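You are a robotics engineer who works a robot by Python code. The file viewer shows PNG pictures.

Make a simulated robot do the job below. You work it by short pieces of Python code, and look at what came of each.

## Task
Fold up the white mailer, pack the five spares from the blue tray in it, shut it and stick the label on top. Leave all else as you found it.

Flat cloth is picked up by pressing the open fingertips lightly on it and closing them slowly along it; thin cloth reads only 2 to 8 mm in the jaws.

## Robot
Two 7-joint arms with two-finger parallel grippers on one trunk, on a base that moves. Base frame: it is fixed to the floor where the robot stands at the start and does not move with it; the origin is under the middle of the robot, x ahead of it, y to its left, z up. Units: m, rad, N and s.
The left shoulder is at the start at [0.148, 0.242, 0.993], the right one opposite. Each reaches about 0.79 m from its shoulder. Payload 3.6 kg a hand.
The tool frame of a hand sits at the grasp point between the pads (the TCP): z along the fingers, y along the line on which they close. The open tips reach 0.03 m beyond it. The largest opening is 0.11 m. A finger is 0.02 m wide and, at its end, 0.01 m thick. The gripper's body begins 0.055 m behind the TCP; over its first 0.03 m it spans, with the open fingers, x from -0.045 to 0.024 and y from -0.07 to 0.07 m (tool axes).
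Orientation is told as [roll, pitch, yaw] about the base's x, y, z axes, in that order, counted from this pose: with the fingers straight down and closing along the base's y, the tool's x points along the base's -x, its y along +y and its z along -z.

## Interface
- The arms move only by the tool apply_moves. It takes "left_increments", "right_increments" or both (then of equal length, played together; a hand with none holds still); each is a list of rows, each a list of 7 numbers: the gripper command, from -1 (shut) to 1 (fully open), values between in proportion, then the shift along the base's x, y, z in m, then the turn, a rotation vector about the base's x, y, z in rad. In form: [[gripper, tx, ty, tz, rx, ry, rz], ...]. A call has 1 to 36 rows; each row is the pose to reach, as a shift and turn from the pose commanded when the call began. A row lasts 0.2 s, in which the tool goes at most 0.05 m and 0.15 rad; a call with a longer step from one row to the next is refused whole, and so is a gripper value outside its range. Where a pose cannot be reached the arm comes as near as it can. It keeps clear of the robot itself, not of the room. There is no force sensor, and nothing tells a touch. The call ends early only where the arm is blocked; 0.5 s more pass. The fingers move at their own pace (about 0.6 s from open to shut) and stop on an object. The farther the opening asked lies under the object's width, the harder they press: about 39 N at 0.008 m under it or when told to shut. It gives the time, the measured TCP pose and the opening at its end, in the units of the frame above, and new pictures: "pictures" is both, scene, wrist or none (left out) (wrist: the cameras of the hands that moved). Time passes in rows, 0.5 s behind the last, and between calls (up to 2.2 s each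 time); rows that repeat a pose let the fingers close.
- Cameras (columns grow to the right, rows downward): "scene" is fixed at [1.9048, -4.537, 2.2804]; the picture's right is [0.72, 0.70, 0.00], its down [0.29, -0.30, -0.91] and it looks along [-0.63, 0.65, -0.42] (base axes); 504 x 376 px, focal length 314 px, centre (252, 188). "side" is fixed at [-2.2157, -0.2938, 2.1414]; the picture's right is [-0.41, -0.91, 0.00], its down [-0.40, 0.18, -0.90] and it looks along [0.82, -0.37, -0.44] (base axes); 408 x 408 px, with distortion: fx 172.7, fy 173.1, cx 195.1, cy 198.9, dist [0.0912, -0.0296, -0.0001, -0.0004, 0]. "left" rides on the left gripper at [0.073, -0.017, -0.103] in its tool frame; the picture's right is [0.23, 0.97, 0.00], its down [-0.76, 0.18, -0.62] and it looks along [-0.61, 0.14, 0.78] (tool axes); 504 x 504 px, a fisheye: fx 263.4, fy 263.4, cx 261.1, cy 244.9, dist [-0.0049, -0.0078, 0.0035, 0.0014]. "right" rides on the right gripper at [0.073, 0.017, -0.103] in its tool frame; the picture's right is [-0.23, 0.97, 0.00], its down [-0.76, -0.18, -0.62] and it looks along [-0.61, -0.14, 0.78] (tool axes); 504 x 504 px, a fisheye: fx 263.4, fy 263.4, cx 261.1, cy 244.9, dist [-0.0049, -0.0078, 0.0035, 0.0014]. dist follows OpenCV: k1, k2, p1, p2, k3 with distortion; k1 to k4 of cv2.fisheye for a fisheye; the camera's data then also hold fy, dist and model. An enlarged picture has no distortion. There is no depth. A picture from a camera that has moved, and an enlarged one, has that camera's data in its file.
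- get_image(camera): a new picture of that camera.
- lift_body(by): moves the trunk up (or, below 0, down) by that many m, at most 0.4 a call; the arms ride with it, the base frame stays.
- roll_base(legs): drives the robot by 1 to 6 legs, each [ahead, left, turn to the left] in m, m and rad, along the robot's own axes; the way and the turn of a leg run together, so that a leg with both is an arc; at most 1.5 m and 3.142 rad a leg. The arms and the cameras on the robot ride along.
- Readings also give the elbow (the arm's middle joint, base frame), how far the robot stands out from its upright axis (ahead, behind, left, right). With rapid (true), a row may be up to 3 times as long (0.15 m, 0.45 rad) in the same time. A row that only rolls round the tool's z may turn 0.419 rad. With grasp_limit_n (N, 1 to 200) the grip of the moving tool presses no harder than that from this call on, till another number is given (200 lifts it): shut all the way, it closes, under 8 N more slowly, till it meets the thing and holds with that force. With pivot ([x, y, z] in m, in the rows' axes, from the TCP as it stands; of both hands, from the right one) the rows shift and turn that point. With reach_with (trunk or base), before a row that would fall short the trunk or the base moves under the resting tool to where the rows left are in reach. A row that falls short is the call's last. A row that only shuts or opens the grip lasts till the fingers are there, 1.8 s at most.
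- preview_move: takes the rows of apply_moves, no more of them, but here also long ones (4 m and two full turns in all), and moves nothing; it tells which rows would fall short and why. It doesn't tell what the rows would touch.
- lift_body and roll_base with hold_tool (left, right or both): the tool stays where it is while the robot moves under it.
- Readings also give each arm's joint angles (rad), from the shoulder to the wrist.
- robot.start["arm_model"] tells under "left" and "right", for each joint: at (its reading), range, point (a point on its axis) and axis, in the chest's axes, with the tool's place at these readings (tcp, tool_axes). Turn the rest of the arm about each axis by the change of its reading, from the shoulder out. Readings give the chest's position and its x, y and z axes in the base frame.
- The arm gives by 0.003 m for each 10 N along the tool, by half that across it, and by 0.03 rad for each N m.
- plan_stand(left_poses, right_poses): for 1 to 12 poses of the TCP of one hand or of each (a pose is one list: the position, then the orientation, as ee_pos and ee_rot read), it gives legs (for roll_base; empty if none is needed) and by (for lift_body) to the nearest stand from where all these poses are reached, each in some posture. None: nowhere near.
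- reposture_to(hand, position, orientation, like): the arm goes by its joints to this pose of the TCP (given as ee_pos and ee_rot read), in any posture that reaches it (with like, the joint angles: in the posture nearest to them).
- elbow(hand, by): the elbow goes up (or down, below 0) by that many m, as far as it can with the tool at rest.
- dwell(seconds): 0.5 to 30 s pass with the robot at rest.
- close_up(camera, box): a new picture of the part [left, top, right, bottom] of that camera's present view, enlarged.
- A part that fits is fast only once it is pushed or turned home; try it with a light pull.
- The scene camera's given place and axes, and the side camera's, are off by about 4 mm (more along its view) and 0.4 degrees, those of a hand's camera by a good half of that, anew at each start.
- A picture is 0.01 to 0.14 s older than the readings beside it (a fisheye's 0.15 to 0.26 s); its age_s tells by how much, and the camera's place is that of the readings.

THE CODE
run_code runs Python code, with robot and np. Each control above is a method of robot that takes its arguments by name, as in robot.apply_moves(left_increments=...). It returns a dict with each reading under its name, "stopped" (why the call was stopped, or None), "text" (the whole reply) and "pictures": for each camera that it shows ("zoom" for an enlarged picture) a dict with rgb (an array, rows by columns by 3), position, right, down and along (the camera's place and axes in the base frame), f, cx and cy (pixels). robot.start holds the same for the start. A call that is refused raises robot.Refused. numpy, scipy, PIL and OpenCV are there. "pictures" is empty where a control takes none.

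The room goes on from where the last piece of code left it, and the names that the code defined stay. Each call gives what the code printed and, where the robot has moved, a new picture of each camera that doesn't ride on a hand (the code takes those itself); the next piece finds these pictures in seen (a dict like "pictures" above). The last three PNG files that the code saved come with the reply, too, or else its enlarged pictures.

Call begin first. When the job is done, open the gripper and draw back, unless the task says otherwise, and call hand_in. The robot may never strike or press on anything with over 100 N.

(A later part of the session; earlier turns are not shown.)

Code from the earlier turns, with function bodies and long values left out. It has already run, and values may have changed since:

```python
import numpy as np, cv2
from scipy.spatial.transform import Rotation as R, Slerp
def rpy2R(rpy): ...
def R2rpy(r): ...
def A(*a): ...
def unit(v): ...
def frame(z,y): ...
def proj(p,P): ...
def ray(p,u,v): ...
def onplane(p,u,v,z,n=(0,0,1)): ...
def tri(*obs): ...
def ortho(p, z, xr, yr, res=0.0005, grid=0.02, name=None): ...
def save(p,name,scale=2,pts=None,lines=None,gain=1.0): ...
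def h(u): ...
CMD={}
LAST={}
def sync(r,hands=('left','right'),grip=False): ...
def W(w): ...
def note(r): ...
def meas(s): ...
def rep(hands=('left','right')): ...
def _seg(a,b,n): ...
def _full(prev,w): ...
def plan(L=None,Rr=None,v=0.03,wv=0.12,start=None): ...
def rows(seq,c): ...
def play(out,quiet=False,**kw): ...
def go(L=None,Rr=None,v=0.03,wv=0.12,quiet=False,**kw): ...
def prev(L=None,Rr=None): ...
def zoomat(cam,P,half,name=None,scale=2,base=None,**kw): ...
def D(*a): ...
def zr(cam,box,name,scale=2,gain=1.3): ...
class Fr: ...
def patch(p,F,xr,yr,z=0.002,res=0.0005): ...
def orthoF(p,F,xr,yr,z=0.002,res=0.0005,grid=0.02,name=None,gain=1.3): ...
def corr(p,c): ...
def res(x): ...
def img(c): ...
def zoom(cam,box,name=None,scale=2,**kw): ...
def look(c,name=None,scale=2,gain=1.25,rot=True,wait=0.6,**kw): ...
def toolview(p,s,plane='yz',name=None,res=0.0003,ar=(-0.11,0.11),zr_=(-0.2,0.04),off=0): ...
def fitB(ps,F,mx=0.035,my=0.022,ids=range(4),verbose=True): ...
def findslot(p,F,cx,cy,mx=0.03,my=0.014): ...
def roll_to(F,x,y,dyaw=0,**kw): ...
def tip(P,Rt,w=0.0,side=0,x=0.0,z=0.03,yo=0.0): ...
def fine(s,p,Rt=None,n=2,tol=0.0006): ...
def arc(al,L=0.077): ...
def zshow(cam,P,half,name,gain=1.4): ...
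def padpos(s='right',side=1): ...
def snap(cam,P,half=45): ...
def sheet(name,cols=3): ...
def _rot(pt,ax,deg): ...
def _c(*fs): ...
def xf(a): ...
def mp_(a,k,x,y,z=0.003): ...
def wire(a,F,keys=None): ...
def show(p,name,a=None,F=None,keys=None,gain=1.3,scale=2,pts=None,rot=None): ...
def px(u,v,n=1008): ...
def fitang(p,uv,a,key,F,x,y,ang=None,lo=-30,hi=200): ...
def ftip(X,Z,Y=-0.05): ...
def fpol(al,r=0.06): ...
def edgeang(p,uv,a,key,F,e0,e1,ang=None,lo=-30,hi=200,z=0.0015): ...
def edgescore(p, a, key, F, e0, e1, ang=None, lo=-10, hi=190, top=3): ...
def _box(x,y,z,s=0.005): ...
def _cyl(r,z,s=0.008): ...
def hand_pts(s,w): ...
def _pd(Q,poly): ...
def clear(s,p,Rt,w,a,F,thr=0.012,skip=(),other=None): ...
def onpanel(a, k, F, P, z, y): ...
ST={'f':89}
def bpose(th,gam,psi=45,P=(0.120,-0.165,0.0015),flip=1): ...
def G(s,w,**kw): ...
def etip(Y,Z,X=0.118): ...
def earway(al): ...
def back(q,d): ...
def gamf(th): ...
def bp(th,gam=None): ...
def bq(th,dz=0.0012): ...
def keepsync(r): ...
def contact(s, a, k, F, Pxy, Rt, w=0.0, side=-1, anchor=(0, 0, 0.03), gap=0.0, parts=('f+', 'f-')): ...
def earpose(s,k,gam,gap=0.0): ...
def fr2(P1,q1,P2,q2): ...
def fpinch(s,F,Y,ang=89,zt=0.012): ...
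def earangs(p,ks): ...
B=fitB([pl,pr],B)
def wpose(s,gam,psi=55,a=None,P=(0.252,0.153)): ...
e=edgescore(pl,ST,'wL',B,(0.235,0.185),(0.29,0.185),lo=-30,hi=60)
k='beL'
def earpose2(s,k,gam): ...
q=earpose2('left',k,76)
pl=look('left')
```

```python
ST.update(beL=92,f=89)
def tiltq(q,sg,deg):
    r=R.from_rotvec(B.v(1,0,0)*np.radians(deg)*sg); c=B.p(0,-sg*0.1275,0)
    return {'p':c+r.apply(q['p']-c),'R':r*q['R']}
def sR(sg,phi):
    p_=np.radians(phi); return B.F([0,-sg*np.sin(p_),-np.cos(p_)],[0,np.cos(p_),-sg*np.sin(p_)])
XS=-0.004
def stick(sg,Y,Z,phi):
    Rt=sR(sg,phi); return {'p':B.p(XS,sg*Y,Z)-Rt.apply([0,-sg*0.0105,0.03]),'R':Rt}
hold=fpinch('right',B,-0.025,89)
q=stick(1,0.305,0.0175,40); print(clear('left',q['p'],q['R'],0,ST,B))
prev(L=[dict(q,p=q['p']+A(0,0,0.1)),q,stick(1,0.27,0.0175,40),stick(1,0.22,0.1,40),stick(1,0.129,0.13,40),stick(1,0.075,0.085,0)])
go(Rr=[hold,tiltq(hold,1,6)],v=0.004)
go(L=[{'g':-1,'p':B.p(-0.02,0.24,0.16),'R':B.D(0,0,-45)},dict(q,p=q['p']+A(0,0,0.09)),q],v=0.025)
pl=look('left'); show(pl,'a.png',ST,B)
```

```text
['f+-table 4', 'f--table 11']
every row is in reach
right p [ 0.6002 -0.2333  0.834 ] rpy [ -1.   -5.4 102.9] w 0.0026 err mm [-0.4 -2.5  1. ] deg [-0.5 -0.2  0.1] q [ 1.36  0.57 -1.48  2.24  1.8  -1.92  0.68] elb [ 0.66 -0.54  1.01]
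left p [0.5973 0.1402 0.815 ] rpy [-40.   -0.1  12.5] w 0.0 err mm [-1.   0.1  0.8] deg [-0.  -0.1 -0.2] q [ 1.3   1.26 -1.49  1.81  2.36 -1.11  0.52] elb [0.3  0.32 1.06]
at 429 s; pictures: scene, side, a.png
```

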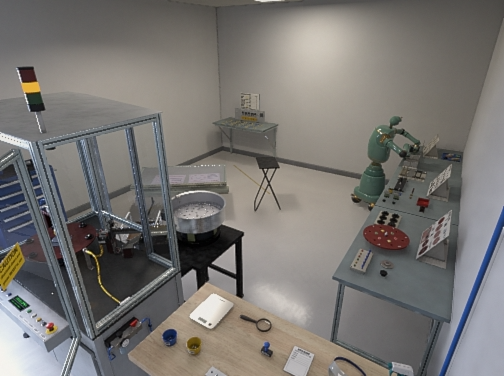

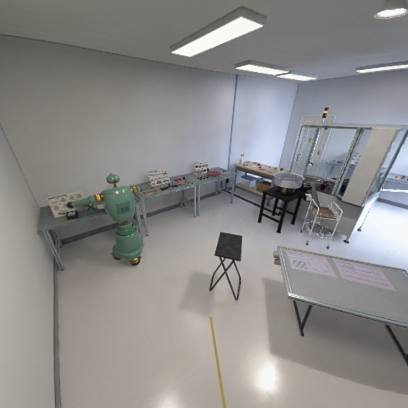

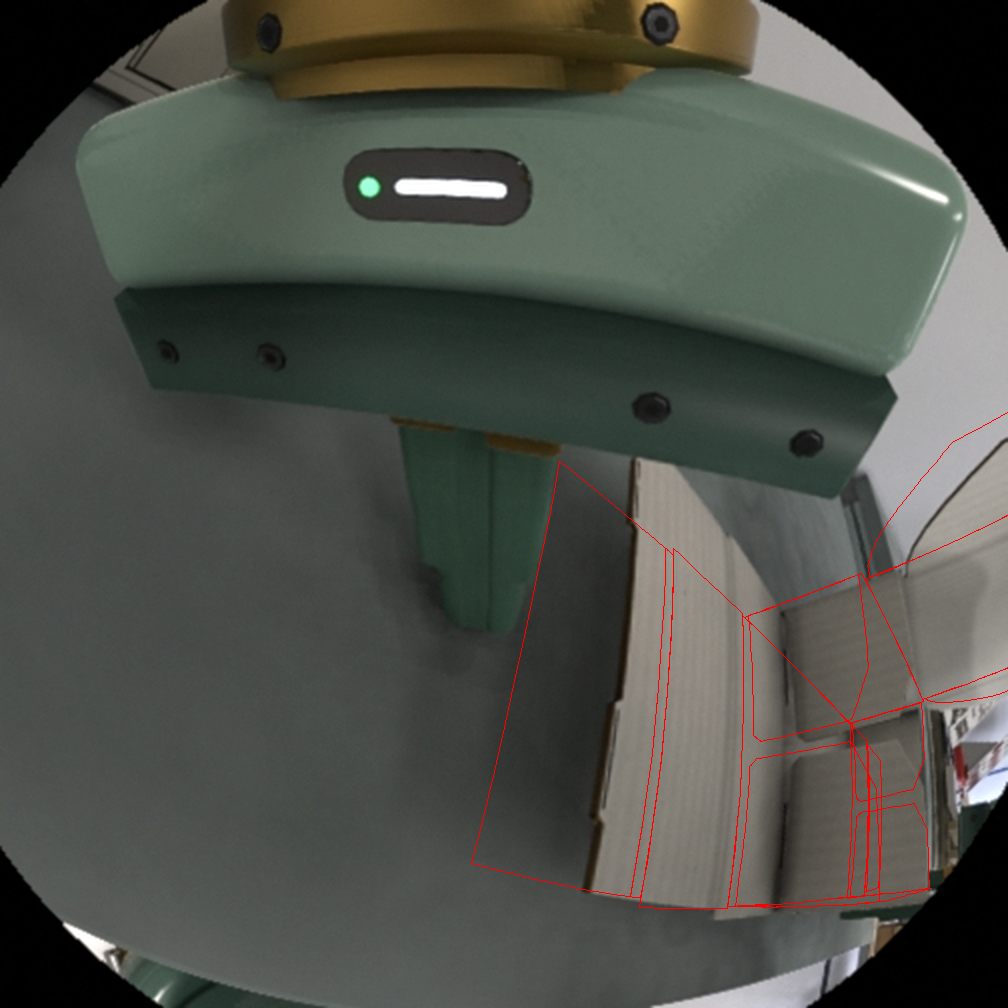

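```python
def phaseA(sg,th):
    t=np.radians(th); E=A(0.1275+0.1595*np.cos(t),0.1595*np.sin(t))+A(-0.018,-0.0214)
    Pp=A(0.1275+0.131*np.cos(t)+0.0015*np.sin(t),0.0015+0.131*np.sin(t)-0.0015*np.cos(t))
    f=np.clip((th-42)/12,0,1); P=E*(1-f)+Pp*f
    return stick(sg,P[0],P[1],40)
go(L=[stick(1,0.268,0.0175,40)],v=0.01,quiet=True)
go(L=[phaseA(1,17),phaseA(1,20)],Rr=[hold,{}],v=0.005,quiet=True)
go(L=[phaseA(1,t) for t in range(25,56,5)],v=0.012)
pl=look('left'); show(pl,'a.png',dict(ST,sL=50,mL=5,iL=5),B)
go(L=[phaseA(1,t) for t in range(60,91,5)],v=0.012)
pl=look('left'); show(pl,'b.png',dict(ST,sL=82,mL=8,iL=8),B); zs=zoom('scene',[390,122,450,167]); show(zs,'c.png',rot=False,gain=1.5); rep()
```

```text
left p [0.6189 0.039  0.9035] rpy [-39.8  -0.2  12.7] w 0.0 err mm [-1.8 -2.5 -1.2] deg [ 0.2 -0.1 -0. ] q [ 1.54  1.14 -1.5   2.05  2.22 -1.13  1.04] elb [0.35 0.32 1.08]
left p [ 0.6363 -0.0309  0.9288] rpy [-39.8  -0.1  12.7] w 0.0 err mm [-0.9  0.6 -0.4] deg [ 0.2 -0.1 -0.1] q [ 1.61  0.96 -1.5   2.09  2.09 -1.1   1.31] elb [0.41 0.3  1.08]
left p [ 0.6362 -0.0307  0.9291] rpy [-39.9  -0.2  12.6] w 0.0 err mm [-1.   0.8 -0.1] deg [ 0.2 -0.1 -0.2] q [ 1.61  0.96 -1.5   2.09  2.09 -1.1   1.31] elb [0.41 0.3  1.09]
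right p [ 0.5988 -0.2281  0.8259] rpy [ -1.2  -0.2 102.7] w 0.0027 err mm [-0.7 -2.1  3.4] deg [ 0.2 -0.2 -0.1] q [ 1.41  0.49 -1.56  2.18  1.84 -1.98  0.77] elb [ 0.66 -0.51  1.01]
at 438 s; pictures: scene, side, a.png, b.png, c.png
```

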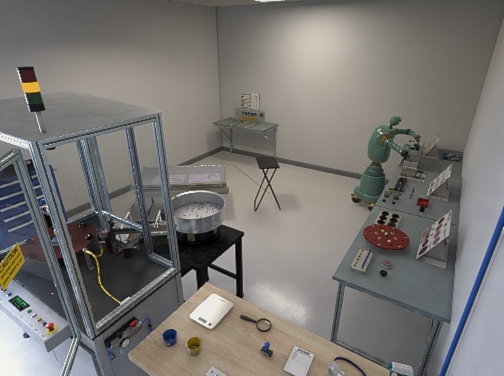

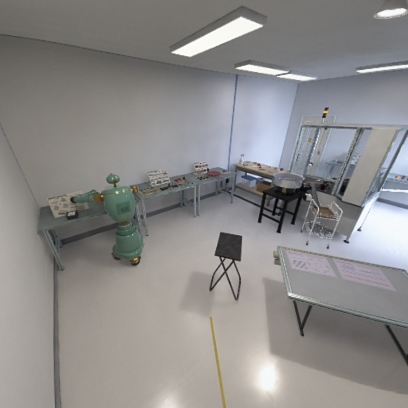

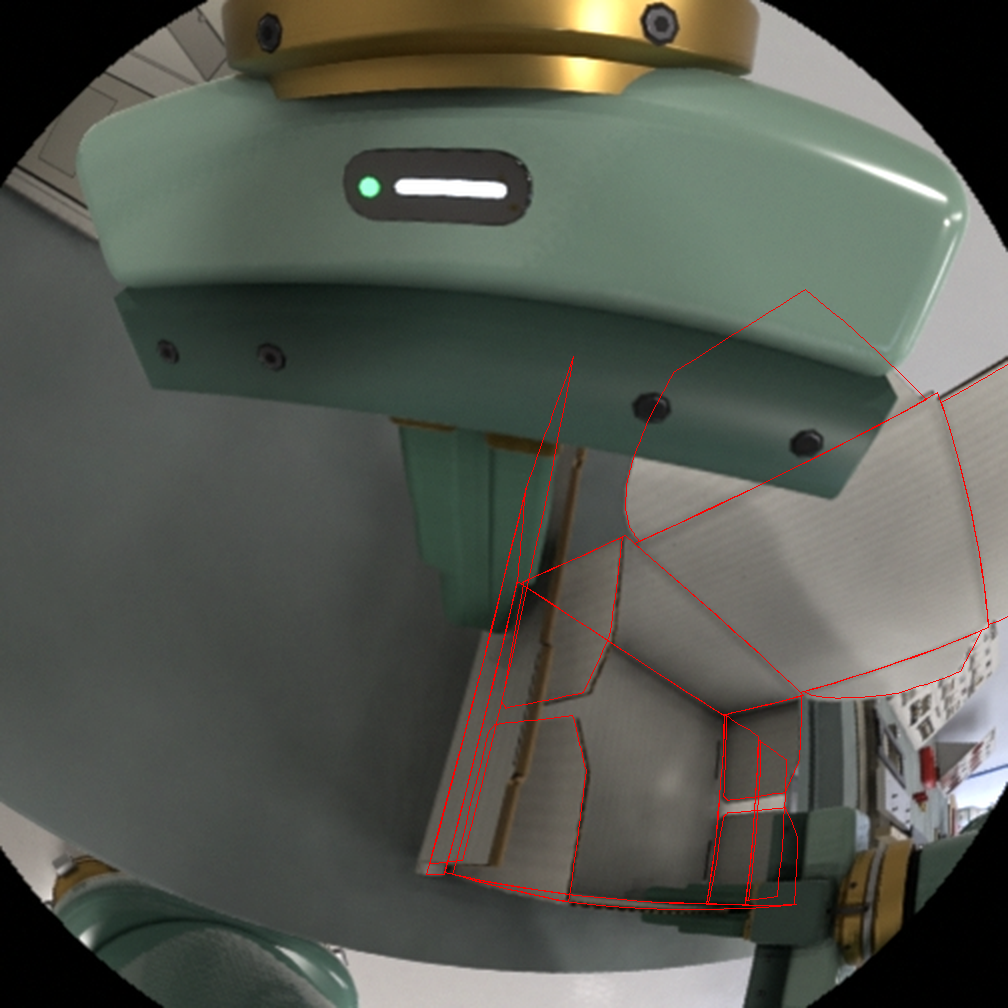

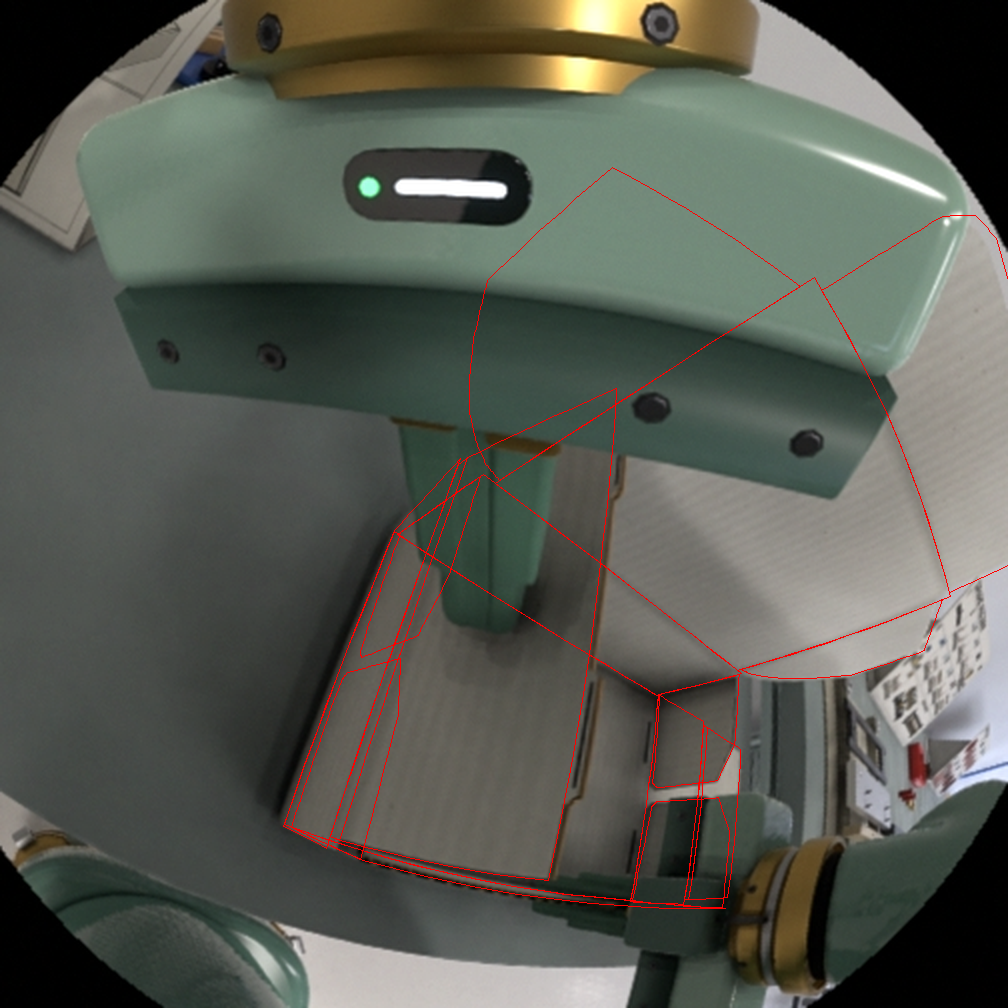

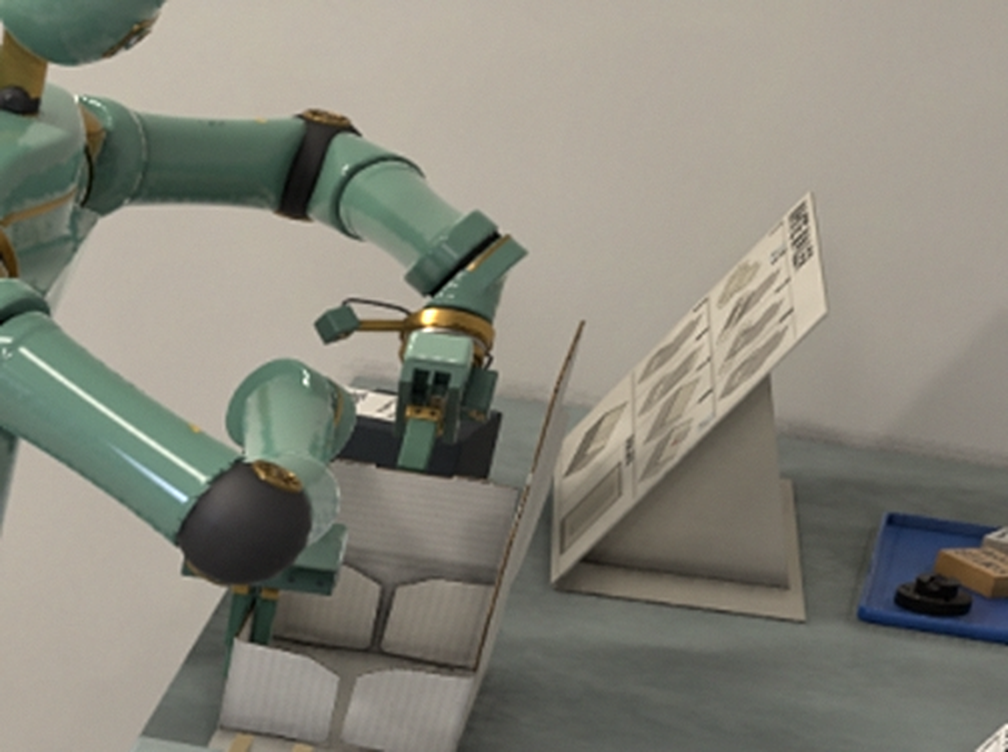

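```python
def sst(n,dl,s=90): return dict(ST,**{'s'+n:s,'m'+n:dl/2,'i'+n:dl/2})
def phaseB(s,dl,r=0.048):
    sg=1 if s=='left' else -1; n='L' if sg>0 else 'R'
    Rt=sR(sg,np.interp(dl,[15,85],[40,0]))
    an=(0,-sg*np.interp(dl,[40,90],[0.0105,0.0]),0.03)
    return contact(s,sst(n,dl),'i'+n,B,(XS,sg*(0.212+r)),Rt,anchor=an)
for dl in (15,30,50,70,90,100):
    q=phaseB('left',dl); print(dl,B.inv(q['p']+q['R'].apply([0,0,0.03])),clear('left',q['p'],q['R'],0,sst('L',dl),B,thr=0.015,skip=[('f','iL')],other=(*meas('right'),0.003)))
go(L=[phaseB('left',d) for d in range(10,51,5)],v=0.01)
pl=look('left'); show(pl,'a.png',sst('L',50),B)
go(L=[phaseB('left',d) for d in range(55,86,5)],v=0.01)
pl=look('left'); show(pl,'b.png',sst('L',85),B); zs=zoom('scene',[390,122,450,167]); show(zs,'c.png',rot=False,gain=1.5); rep()
```

```text
15 [-0.004   0.1237  0.1259] []
30 [-0.004   0.1119  0.1226] []
50 [-0.004   0.0971  0.115 ] []
70 [-0.004   0.0835  0.1031] []
90 [-0.004   0.0746  0.0854] ['hands 26']
100 [-0.004   0.0743  0.0784] ['hands 26']
left p [ 0.6479 -0.0779  0.9236] rpy [-19.7  -0.1  12.9] w 0.0 err mm [-0.1  1.4 -0.1] deg [0.4 0.  0.2] q [ 1.83  0.63 -1.67  2.02  2.02 -1.36  1.75] elb [0.49 0.24 1.13]
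left p [ 0.655  -0.1109  0.9018] rpy [ 0.1  0.1 12.8] w 0.0 err mm [ 0.1 -1.2  0.6] deg [0.  0.1 0. ] q [ 1.96  0.3  -1.84  1.84  2.14 -1.58  1.97] elb [0.55 0.15 1.16]
left p [ 0.655  -0.1107  0.9021] rpy [-0.1  0.1 12.8] w 0.0 err mm [ 0.1 -1.   0.9] deg [-0.1  0.1  0. ] q [ 1.96  0.3  -1.84  1.84  2.14 -1.57  1.97] elb [0.55 0.15 1.16]
right p [ 0.5991 -0.2284  0.8258] rpy [ -1.1  -0.1 102.3] w 0.0027 err mm [-0.4 -2.4  3.3] deg [ 0.1 -0.1 -0.4] q [ 1.41  0.49 -1.56  2.18  1.84 -1.98  0.77] elb [ 0.66 -0.51  1.01]
at 443 s; pictures: scene, side, a.png, b.png, c.png
```

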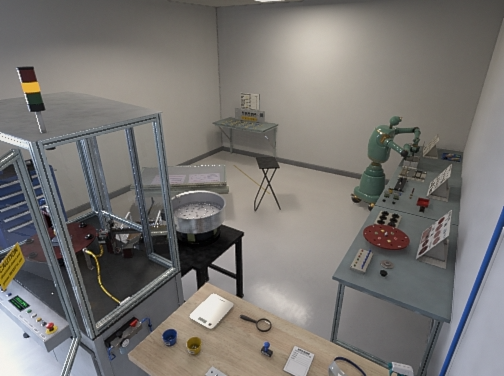

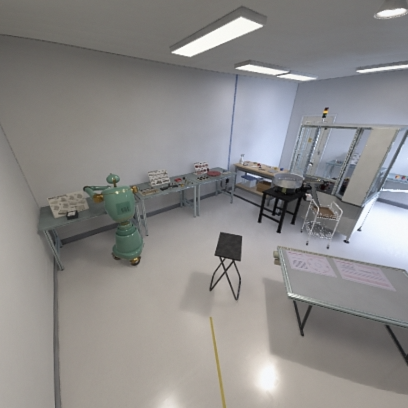

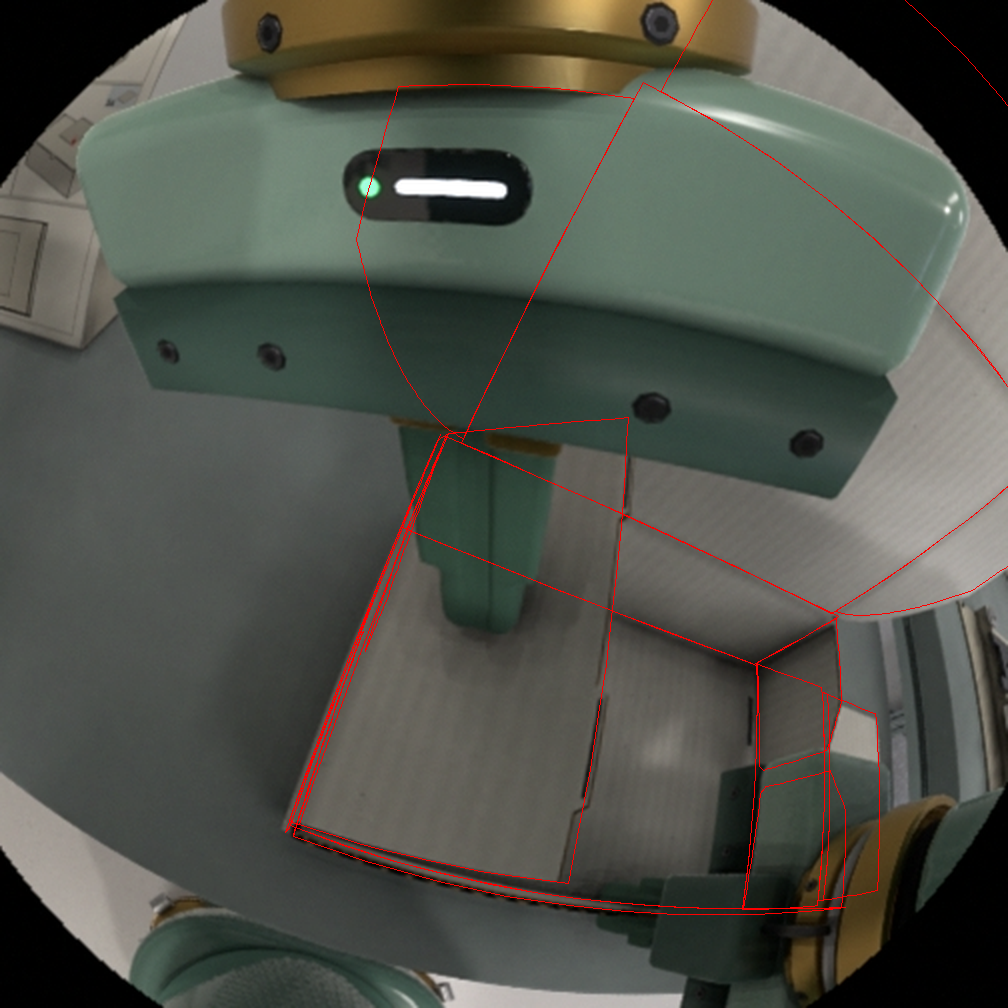

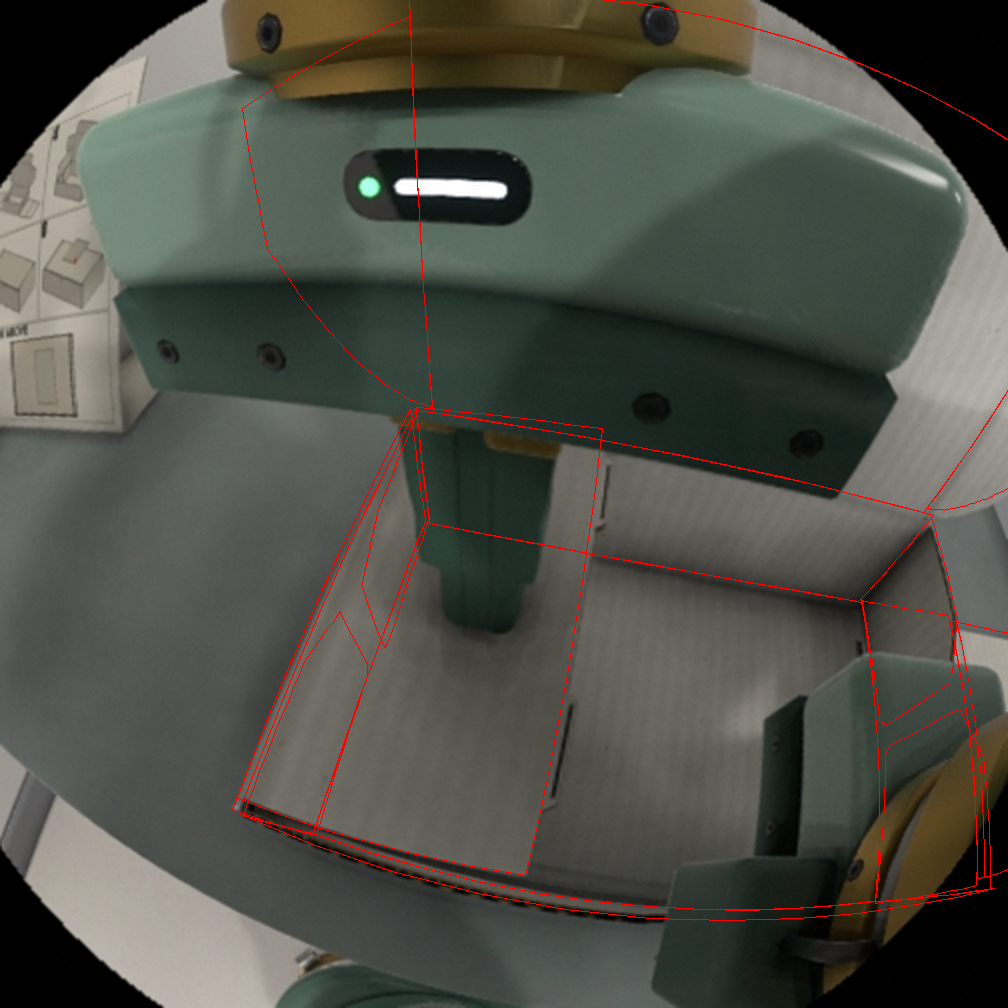

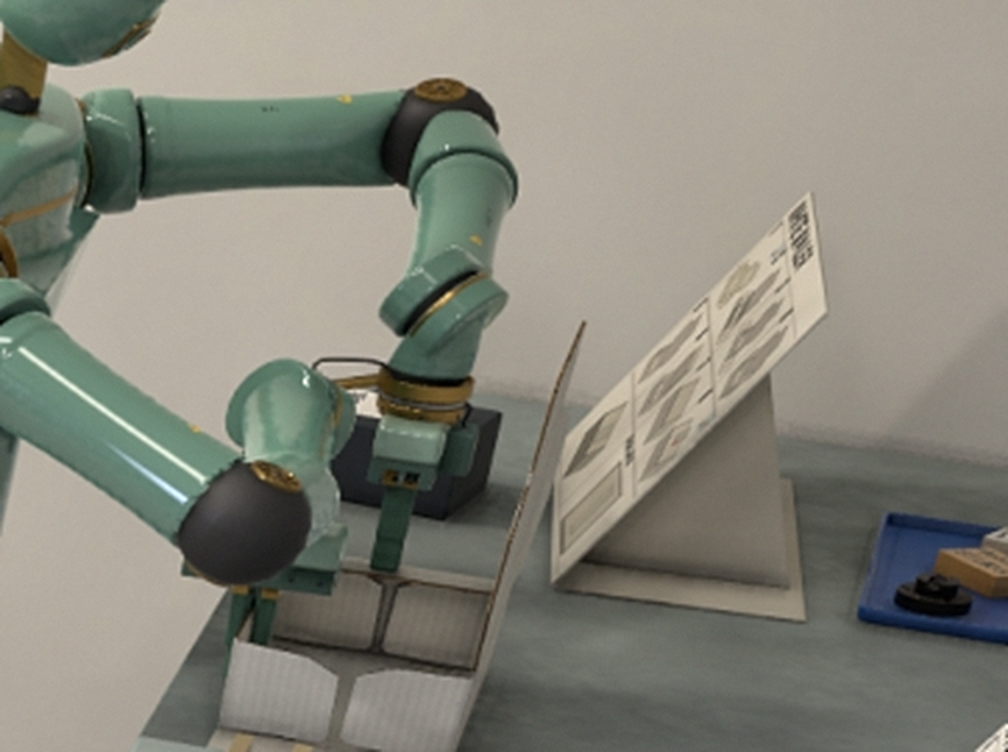

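```python
def phaseC(s,dl,YO=None):
    sg=1 if s=='left' else -1; n='L' if sg>0 else 'R'
    r=np.interp(dl,[90,120,160],[0.048,0.054,0.066])
    P=mp_(sst(n,dl),'i'+n,XS,sg*(0.212+r),0.0); Yp=abs(P[1])
    YO=YO or np.interp(dl,[90,105,125],[0.138,0.135,0.1305])
    return {'p':B.p(XS,sg*(Yp+YO)/2,P[2]+0.03),'R':B.D(0,0,0),'w':max(YO-Yp,0)}
for dl in (88,100,120,140,160,180):
    q=phaseC('left',dl); print(dl,B.inv(q['p']),round(q['w'],4),clear('left',q['p'],q['R'],q['w'],sst('L',dl),B,thr=0.008,skip=[('f','iL')],other=(*meas('right'),0.003)))
q=phaseC('left',88); q['p']=q['p']+A(0,0,0.002)
go(L=[dict(q,n=10),{'n':1}])
pl=look('left'); show(pl,'a.png',sst('L',85),B,['iL','sL'])
go(L=[dict(phaseC('left',d),n=1) for d in range(90,151,3)],v=0.01)
pl=look('left'); show(pl,'b.png',sst('L',150),B,['iL','sL']); rep()
```

```text
88 [-0.004   0.1064  0.1172] 0.0633 []
100 [-0.004   0.1043  0.1063] 0.0634 ['f+-sL 7', 'f+-mL 8']
120 [-0.004   0.1028  0.0868] 0.0577 ['f+-feL 4', 'f+-beL 8', 'f+-sL 3', 'f+-mL 3']
140 [-0.004   0.1059  0.0664] 0.0493 ['f+-feL 3', 'f+-beL 7', 'f+-sL 1', 'f+-mL 3']
160 [-0.004   0.1136  0.0487] 0.0339 ['f+-feL 3', 'f+-beL 7', 'f+-sL 1', 'f+-mL 3']
180 [-0.004   0.1247  0.043 ] 0.0115 ['f+-feL 3', 'f+-beL 7', 'f+-sL 1', 'f+-mL 3', 'f--feL 6', 'f--beL 2', 'f--sL 7', 'f--mL 2']
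left p [ 0.6488 -0.0831  0.9004] rpy [-0.1  0.2 12.7] w 0.063 err mm [ 0.6 -2.8  0.7] deg [-0.1  0.2 -0. ] q [ 1.96  0.39 -1.85  1.9   2.13 -1.57  1.94] elb [0.54 0.17 1.16]
left p [ 0.6473 -0.0777  0.8381] rpy [-0.1 -0.2 13. ] w 0.0463 err mm [-0.3 -0.2  0.6] deg [-0.  -0.2  0.2] q [ 1.83  0.38 -1.9   1.88  1.94 -1.49  1.93] elb [0.54 0.17 1.12]
left p [ 0.6472 -0.0779  0.8369] rpy [-0.1 -0.2 12.9] w 0.0407 err mm [-0.4 -0.4 -0.6] deg [-0.  -0.2  0.1] q [ 1.83  0.38 -1.9   1.88  1.94 -1.49  1.93] elb [0.54 0.18 1.11]
right p [ 0.5987 -0.2281  0.8257] rpy [ -1.   -0.5 102.6] w 0.0027 err mm [-0.8 -2.1  3.2] deg [ 0.5  0.1 -0.1] q [ 1.41  0.5  -1.56  2.18  1.83 -1.98  0.76] elb [ 0.66 -0.51  1.01]
at 451 s; pictures: scene, side, a.png, b.png
```

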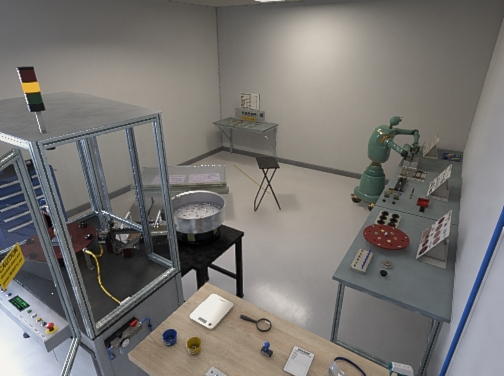

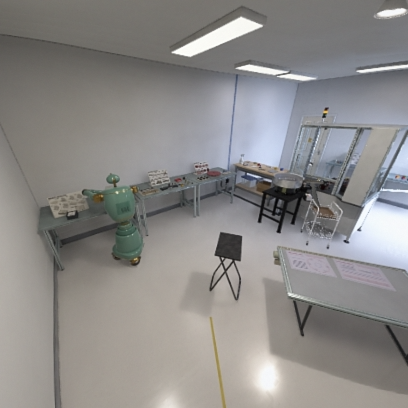

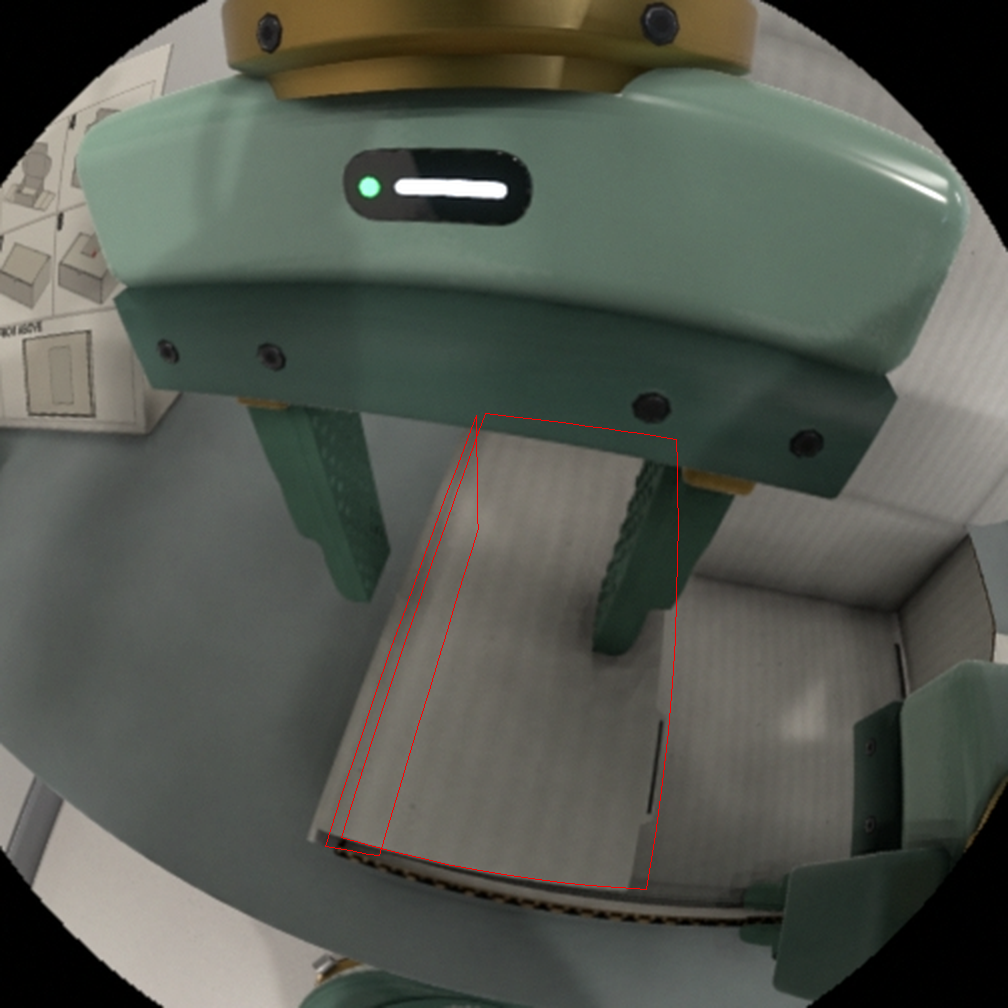

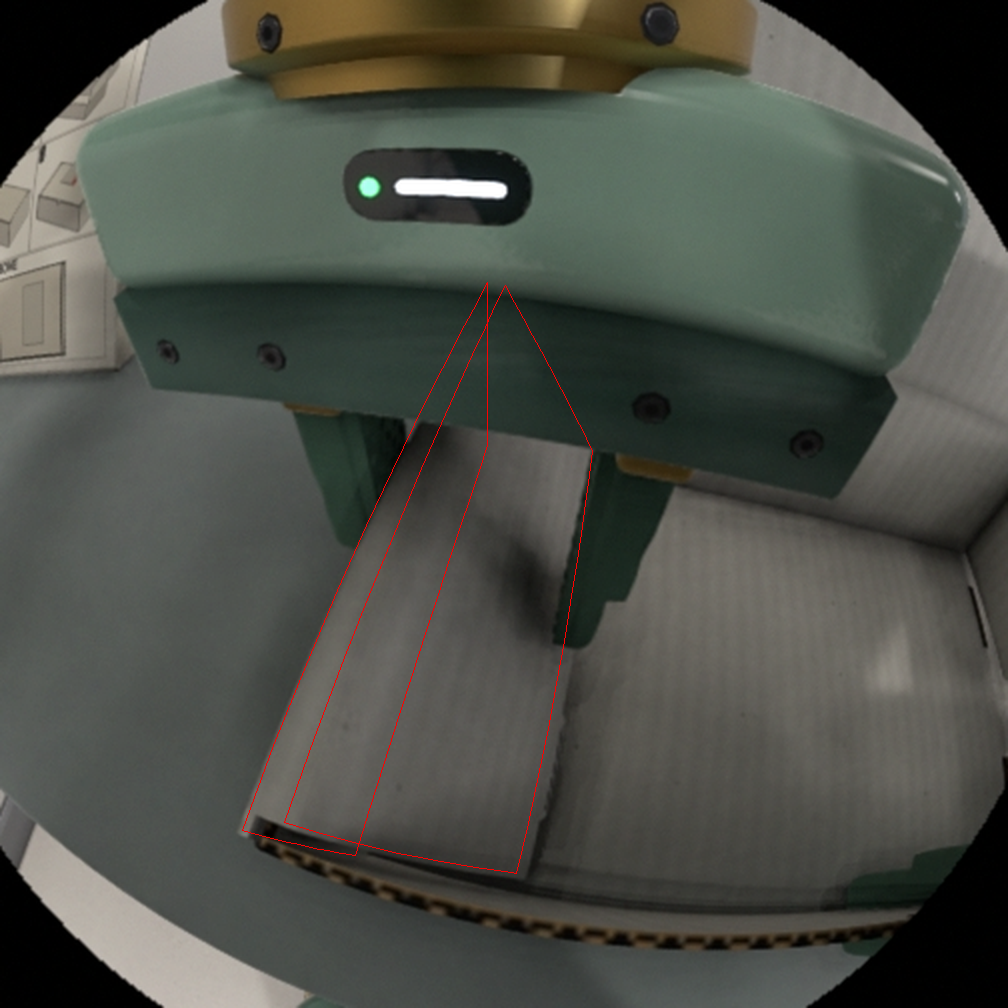

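```python
go(L=[dict(phaseC('left',d),n=1) for d in range(153,178,3)]+[{'n':2}],v=0.01)
pl=look('left'); show(pl,'a.png'); print(LAST['left_width'])
go(L=[{'p':B.p(XS,0.124,0.043),'w':0.003,'n':4},{'n':4}])
pl=look('left'); show(pl,'b.png'); print(LAST['left_width'])
go(L=[{'w':0.024,'n':4},{'n':2}])
pl=look('left'); show(pl,'c.png'); print(LAST['left_width'])
```

```text
left p [ 0.6455 -0.0677  0.8305] rpy [-1.5 -0.5 12.5] w 0.0206 err mm [ 0.9 -3.7  6.6] deg [-1.4 -0.8 -0.3] q [ 1.8   0.43 -1.9   1.9   1.9  -1.46  1.89] elb [0.53 0.19 1.11]
0.0203
left p [ 0.6448 -0.0631  0.8297] rpy [ 0.2 -0.3 12.6] w 0.0091 err mm [ 0.5 -0.1  6.2] deg [ 0.3 -0.2 -0.2] q [ 1.81  0.42 -1.92  1.89  1.91 -1.48  1.91] elb [0.53 0.18 1.11]
0.0091
left p [ 0.6447 -0.0647  0.8236] rpy [ 0.3  0.2 12.5] w 0.0243 err mm [ 0.4 -1.7  0.1] deg [ 0.2  0.3 -0.2] q [ 1.8   0.42 -1.92  1.88  1.91 -1.48  1.9 ] elb [0.53 0.18 1.11]
0.0243
at 459 s; pictures: scene, side, a.png, b.png, c.png
```

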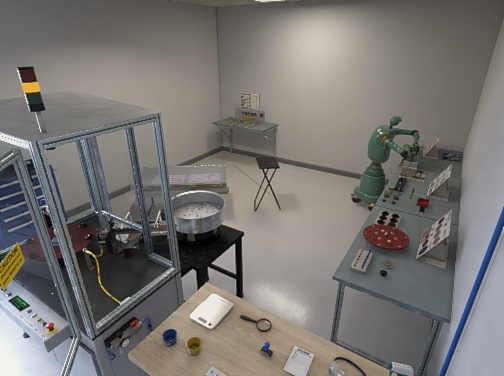

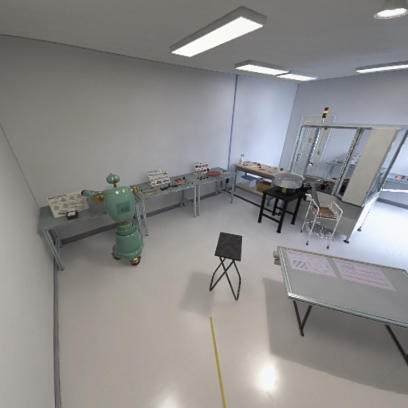

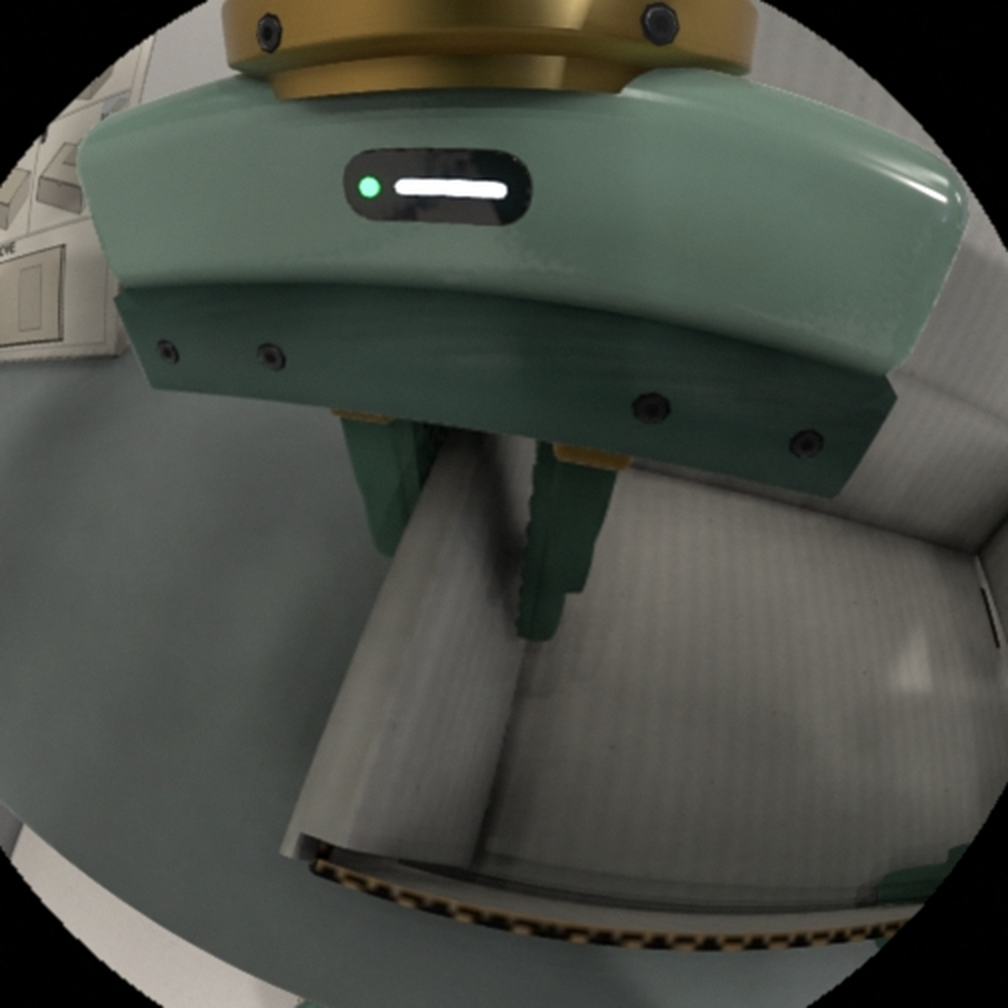

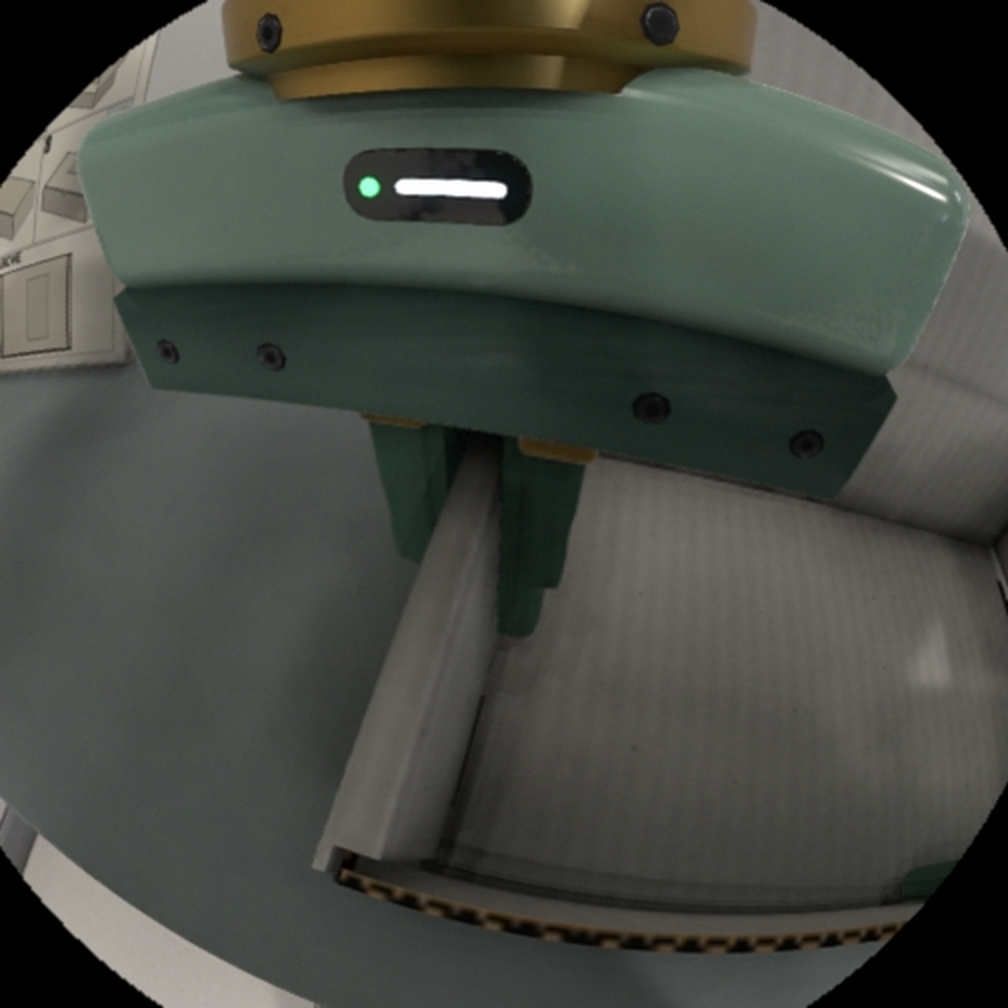

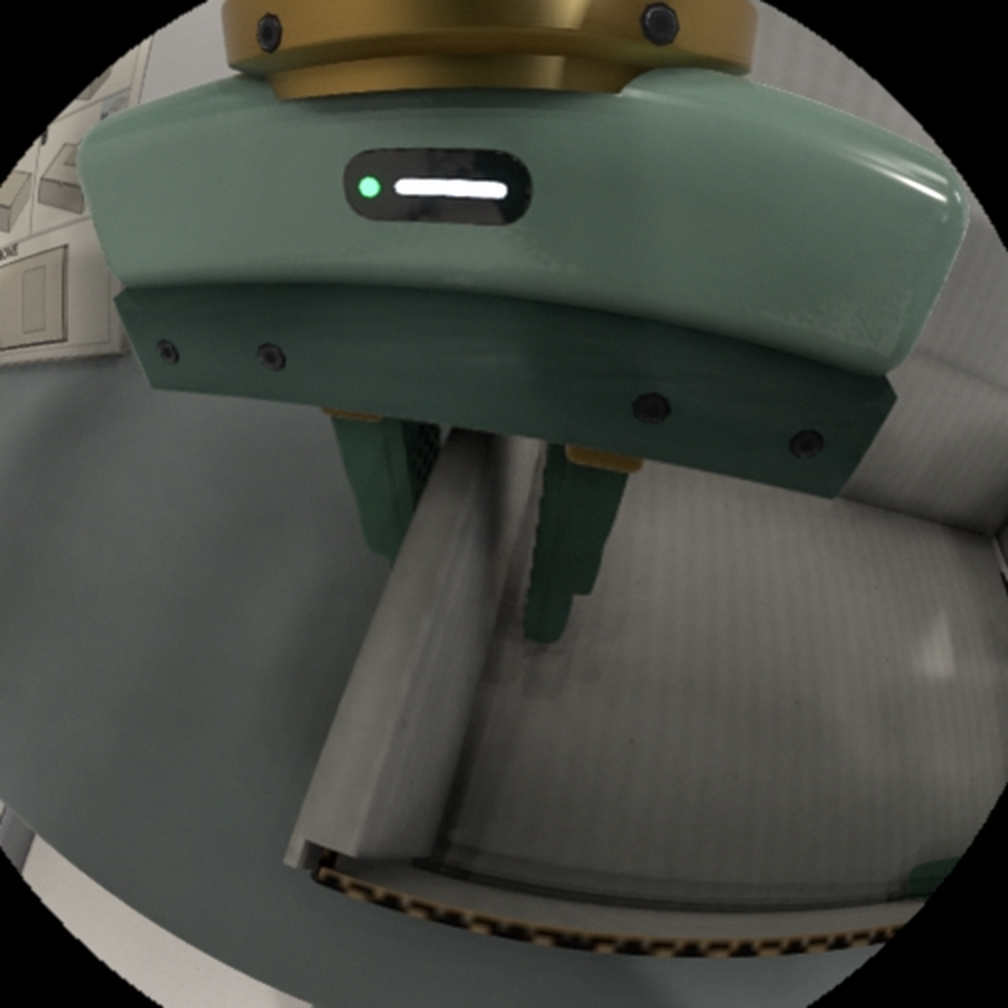

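```python
go(L=[{'w':0.07,'n':5},{'n':2},{'p':B.p(-0.015,0.10,0.135),'v':0.02}])
ST.update(sL=90,mL=90,iL=90)
pl=look('left'); show(pl,'a.png',ST,B,['sL','iL','base','f','b'])
go(L=[{'p':B.p(-0.0,0.085,0.135),'R':B.D(0,0,35),'w':0.11}])
pl=look('left'); zshow('left',B.p(0,0.12,0.02),80,'b.png',gain=2.0); show(pl,'c.png',ST,B,['sL','iL','base','f','b'])
```

```text
left p [ 0.6362 -0.0885  0.9147] rpy [-0.3  0.  12.5] w 0.0703 err mm [-2.7  0.4 -0.8] deg [-0.3 -0.1 -0.2] q [ 2.01  0.38 -1.85  1.95  2.16 -1.57  1.97] elb [0.53 0.17 1.17]
STOPPED: None ['left hand out of reach, approached as far as the arm can: row 5 (row 5: the arm would meet the other arm; short by 0.004 m and 0.105 rad)', "left joints allow a turn about the tool's z of: [5.585, 0.0]"]
left p [ 0.6508 -0.096   0.915 ] rpy [-0.1  0.1 36.2] w 0.103 err mm [0. 0. 0.] deg [0. 0. 0.] q [ 2.06  0.32 -1.92  1.88  2.19 -1.49  2.32] elb [0.54 0.15 1.19]
at 465 s; pictures: scene, side, a.png, b.png, c.png
```

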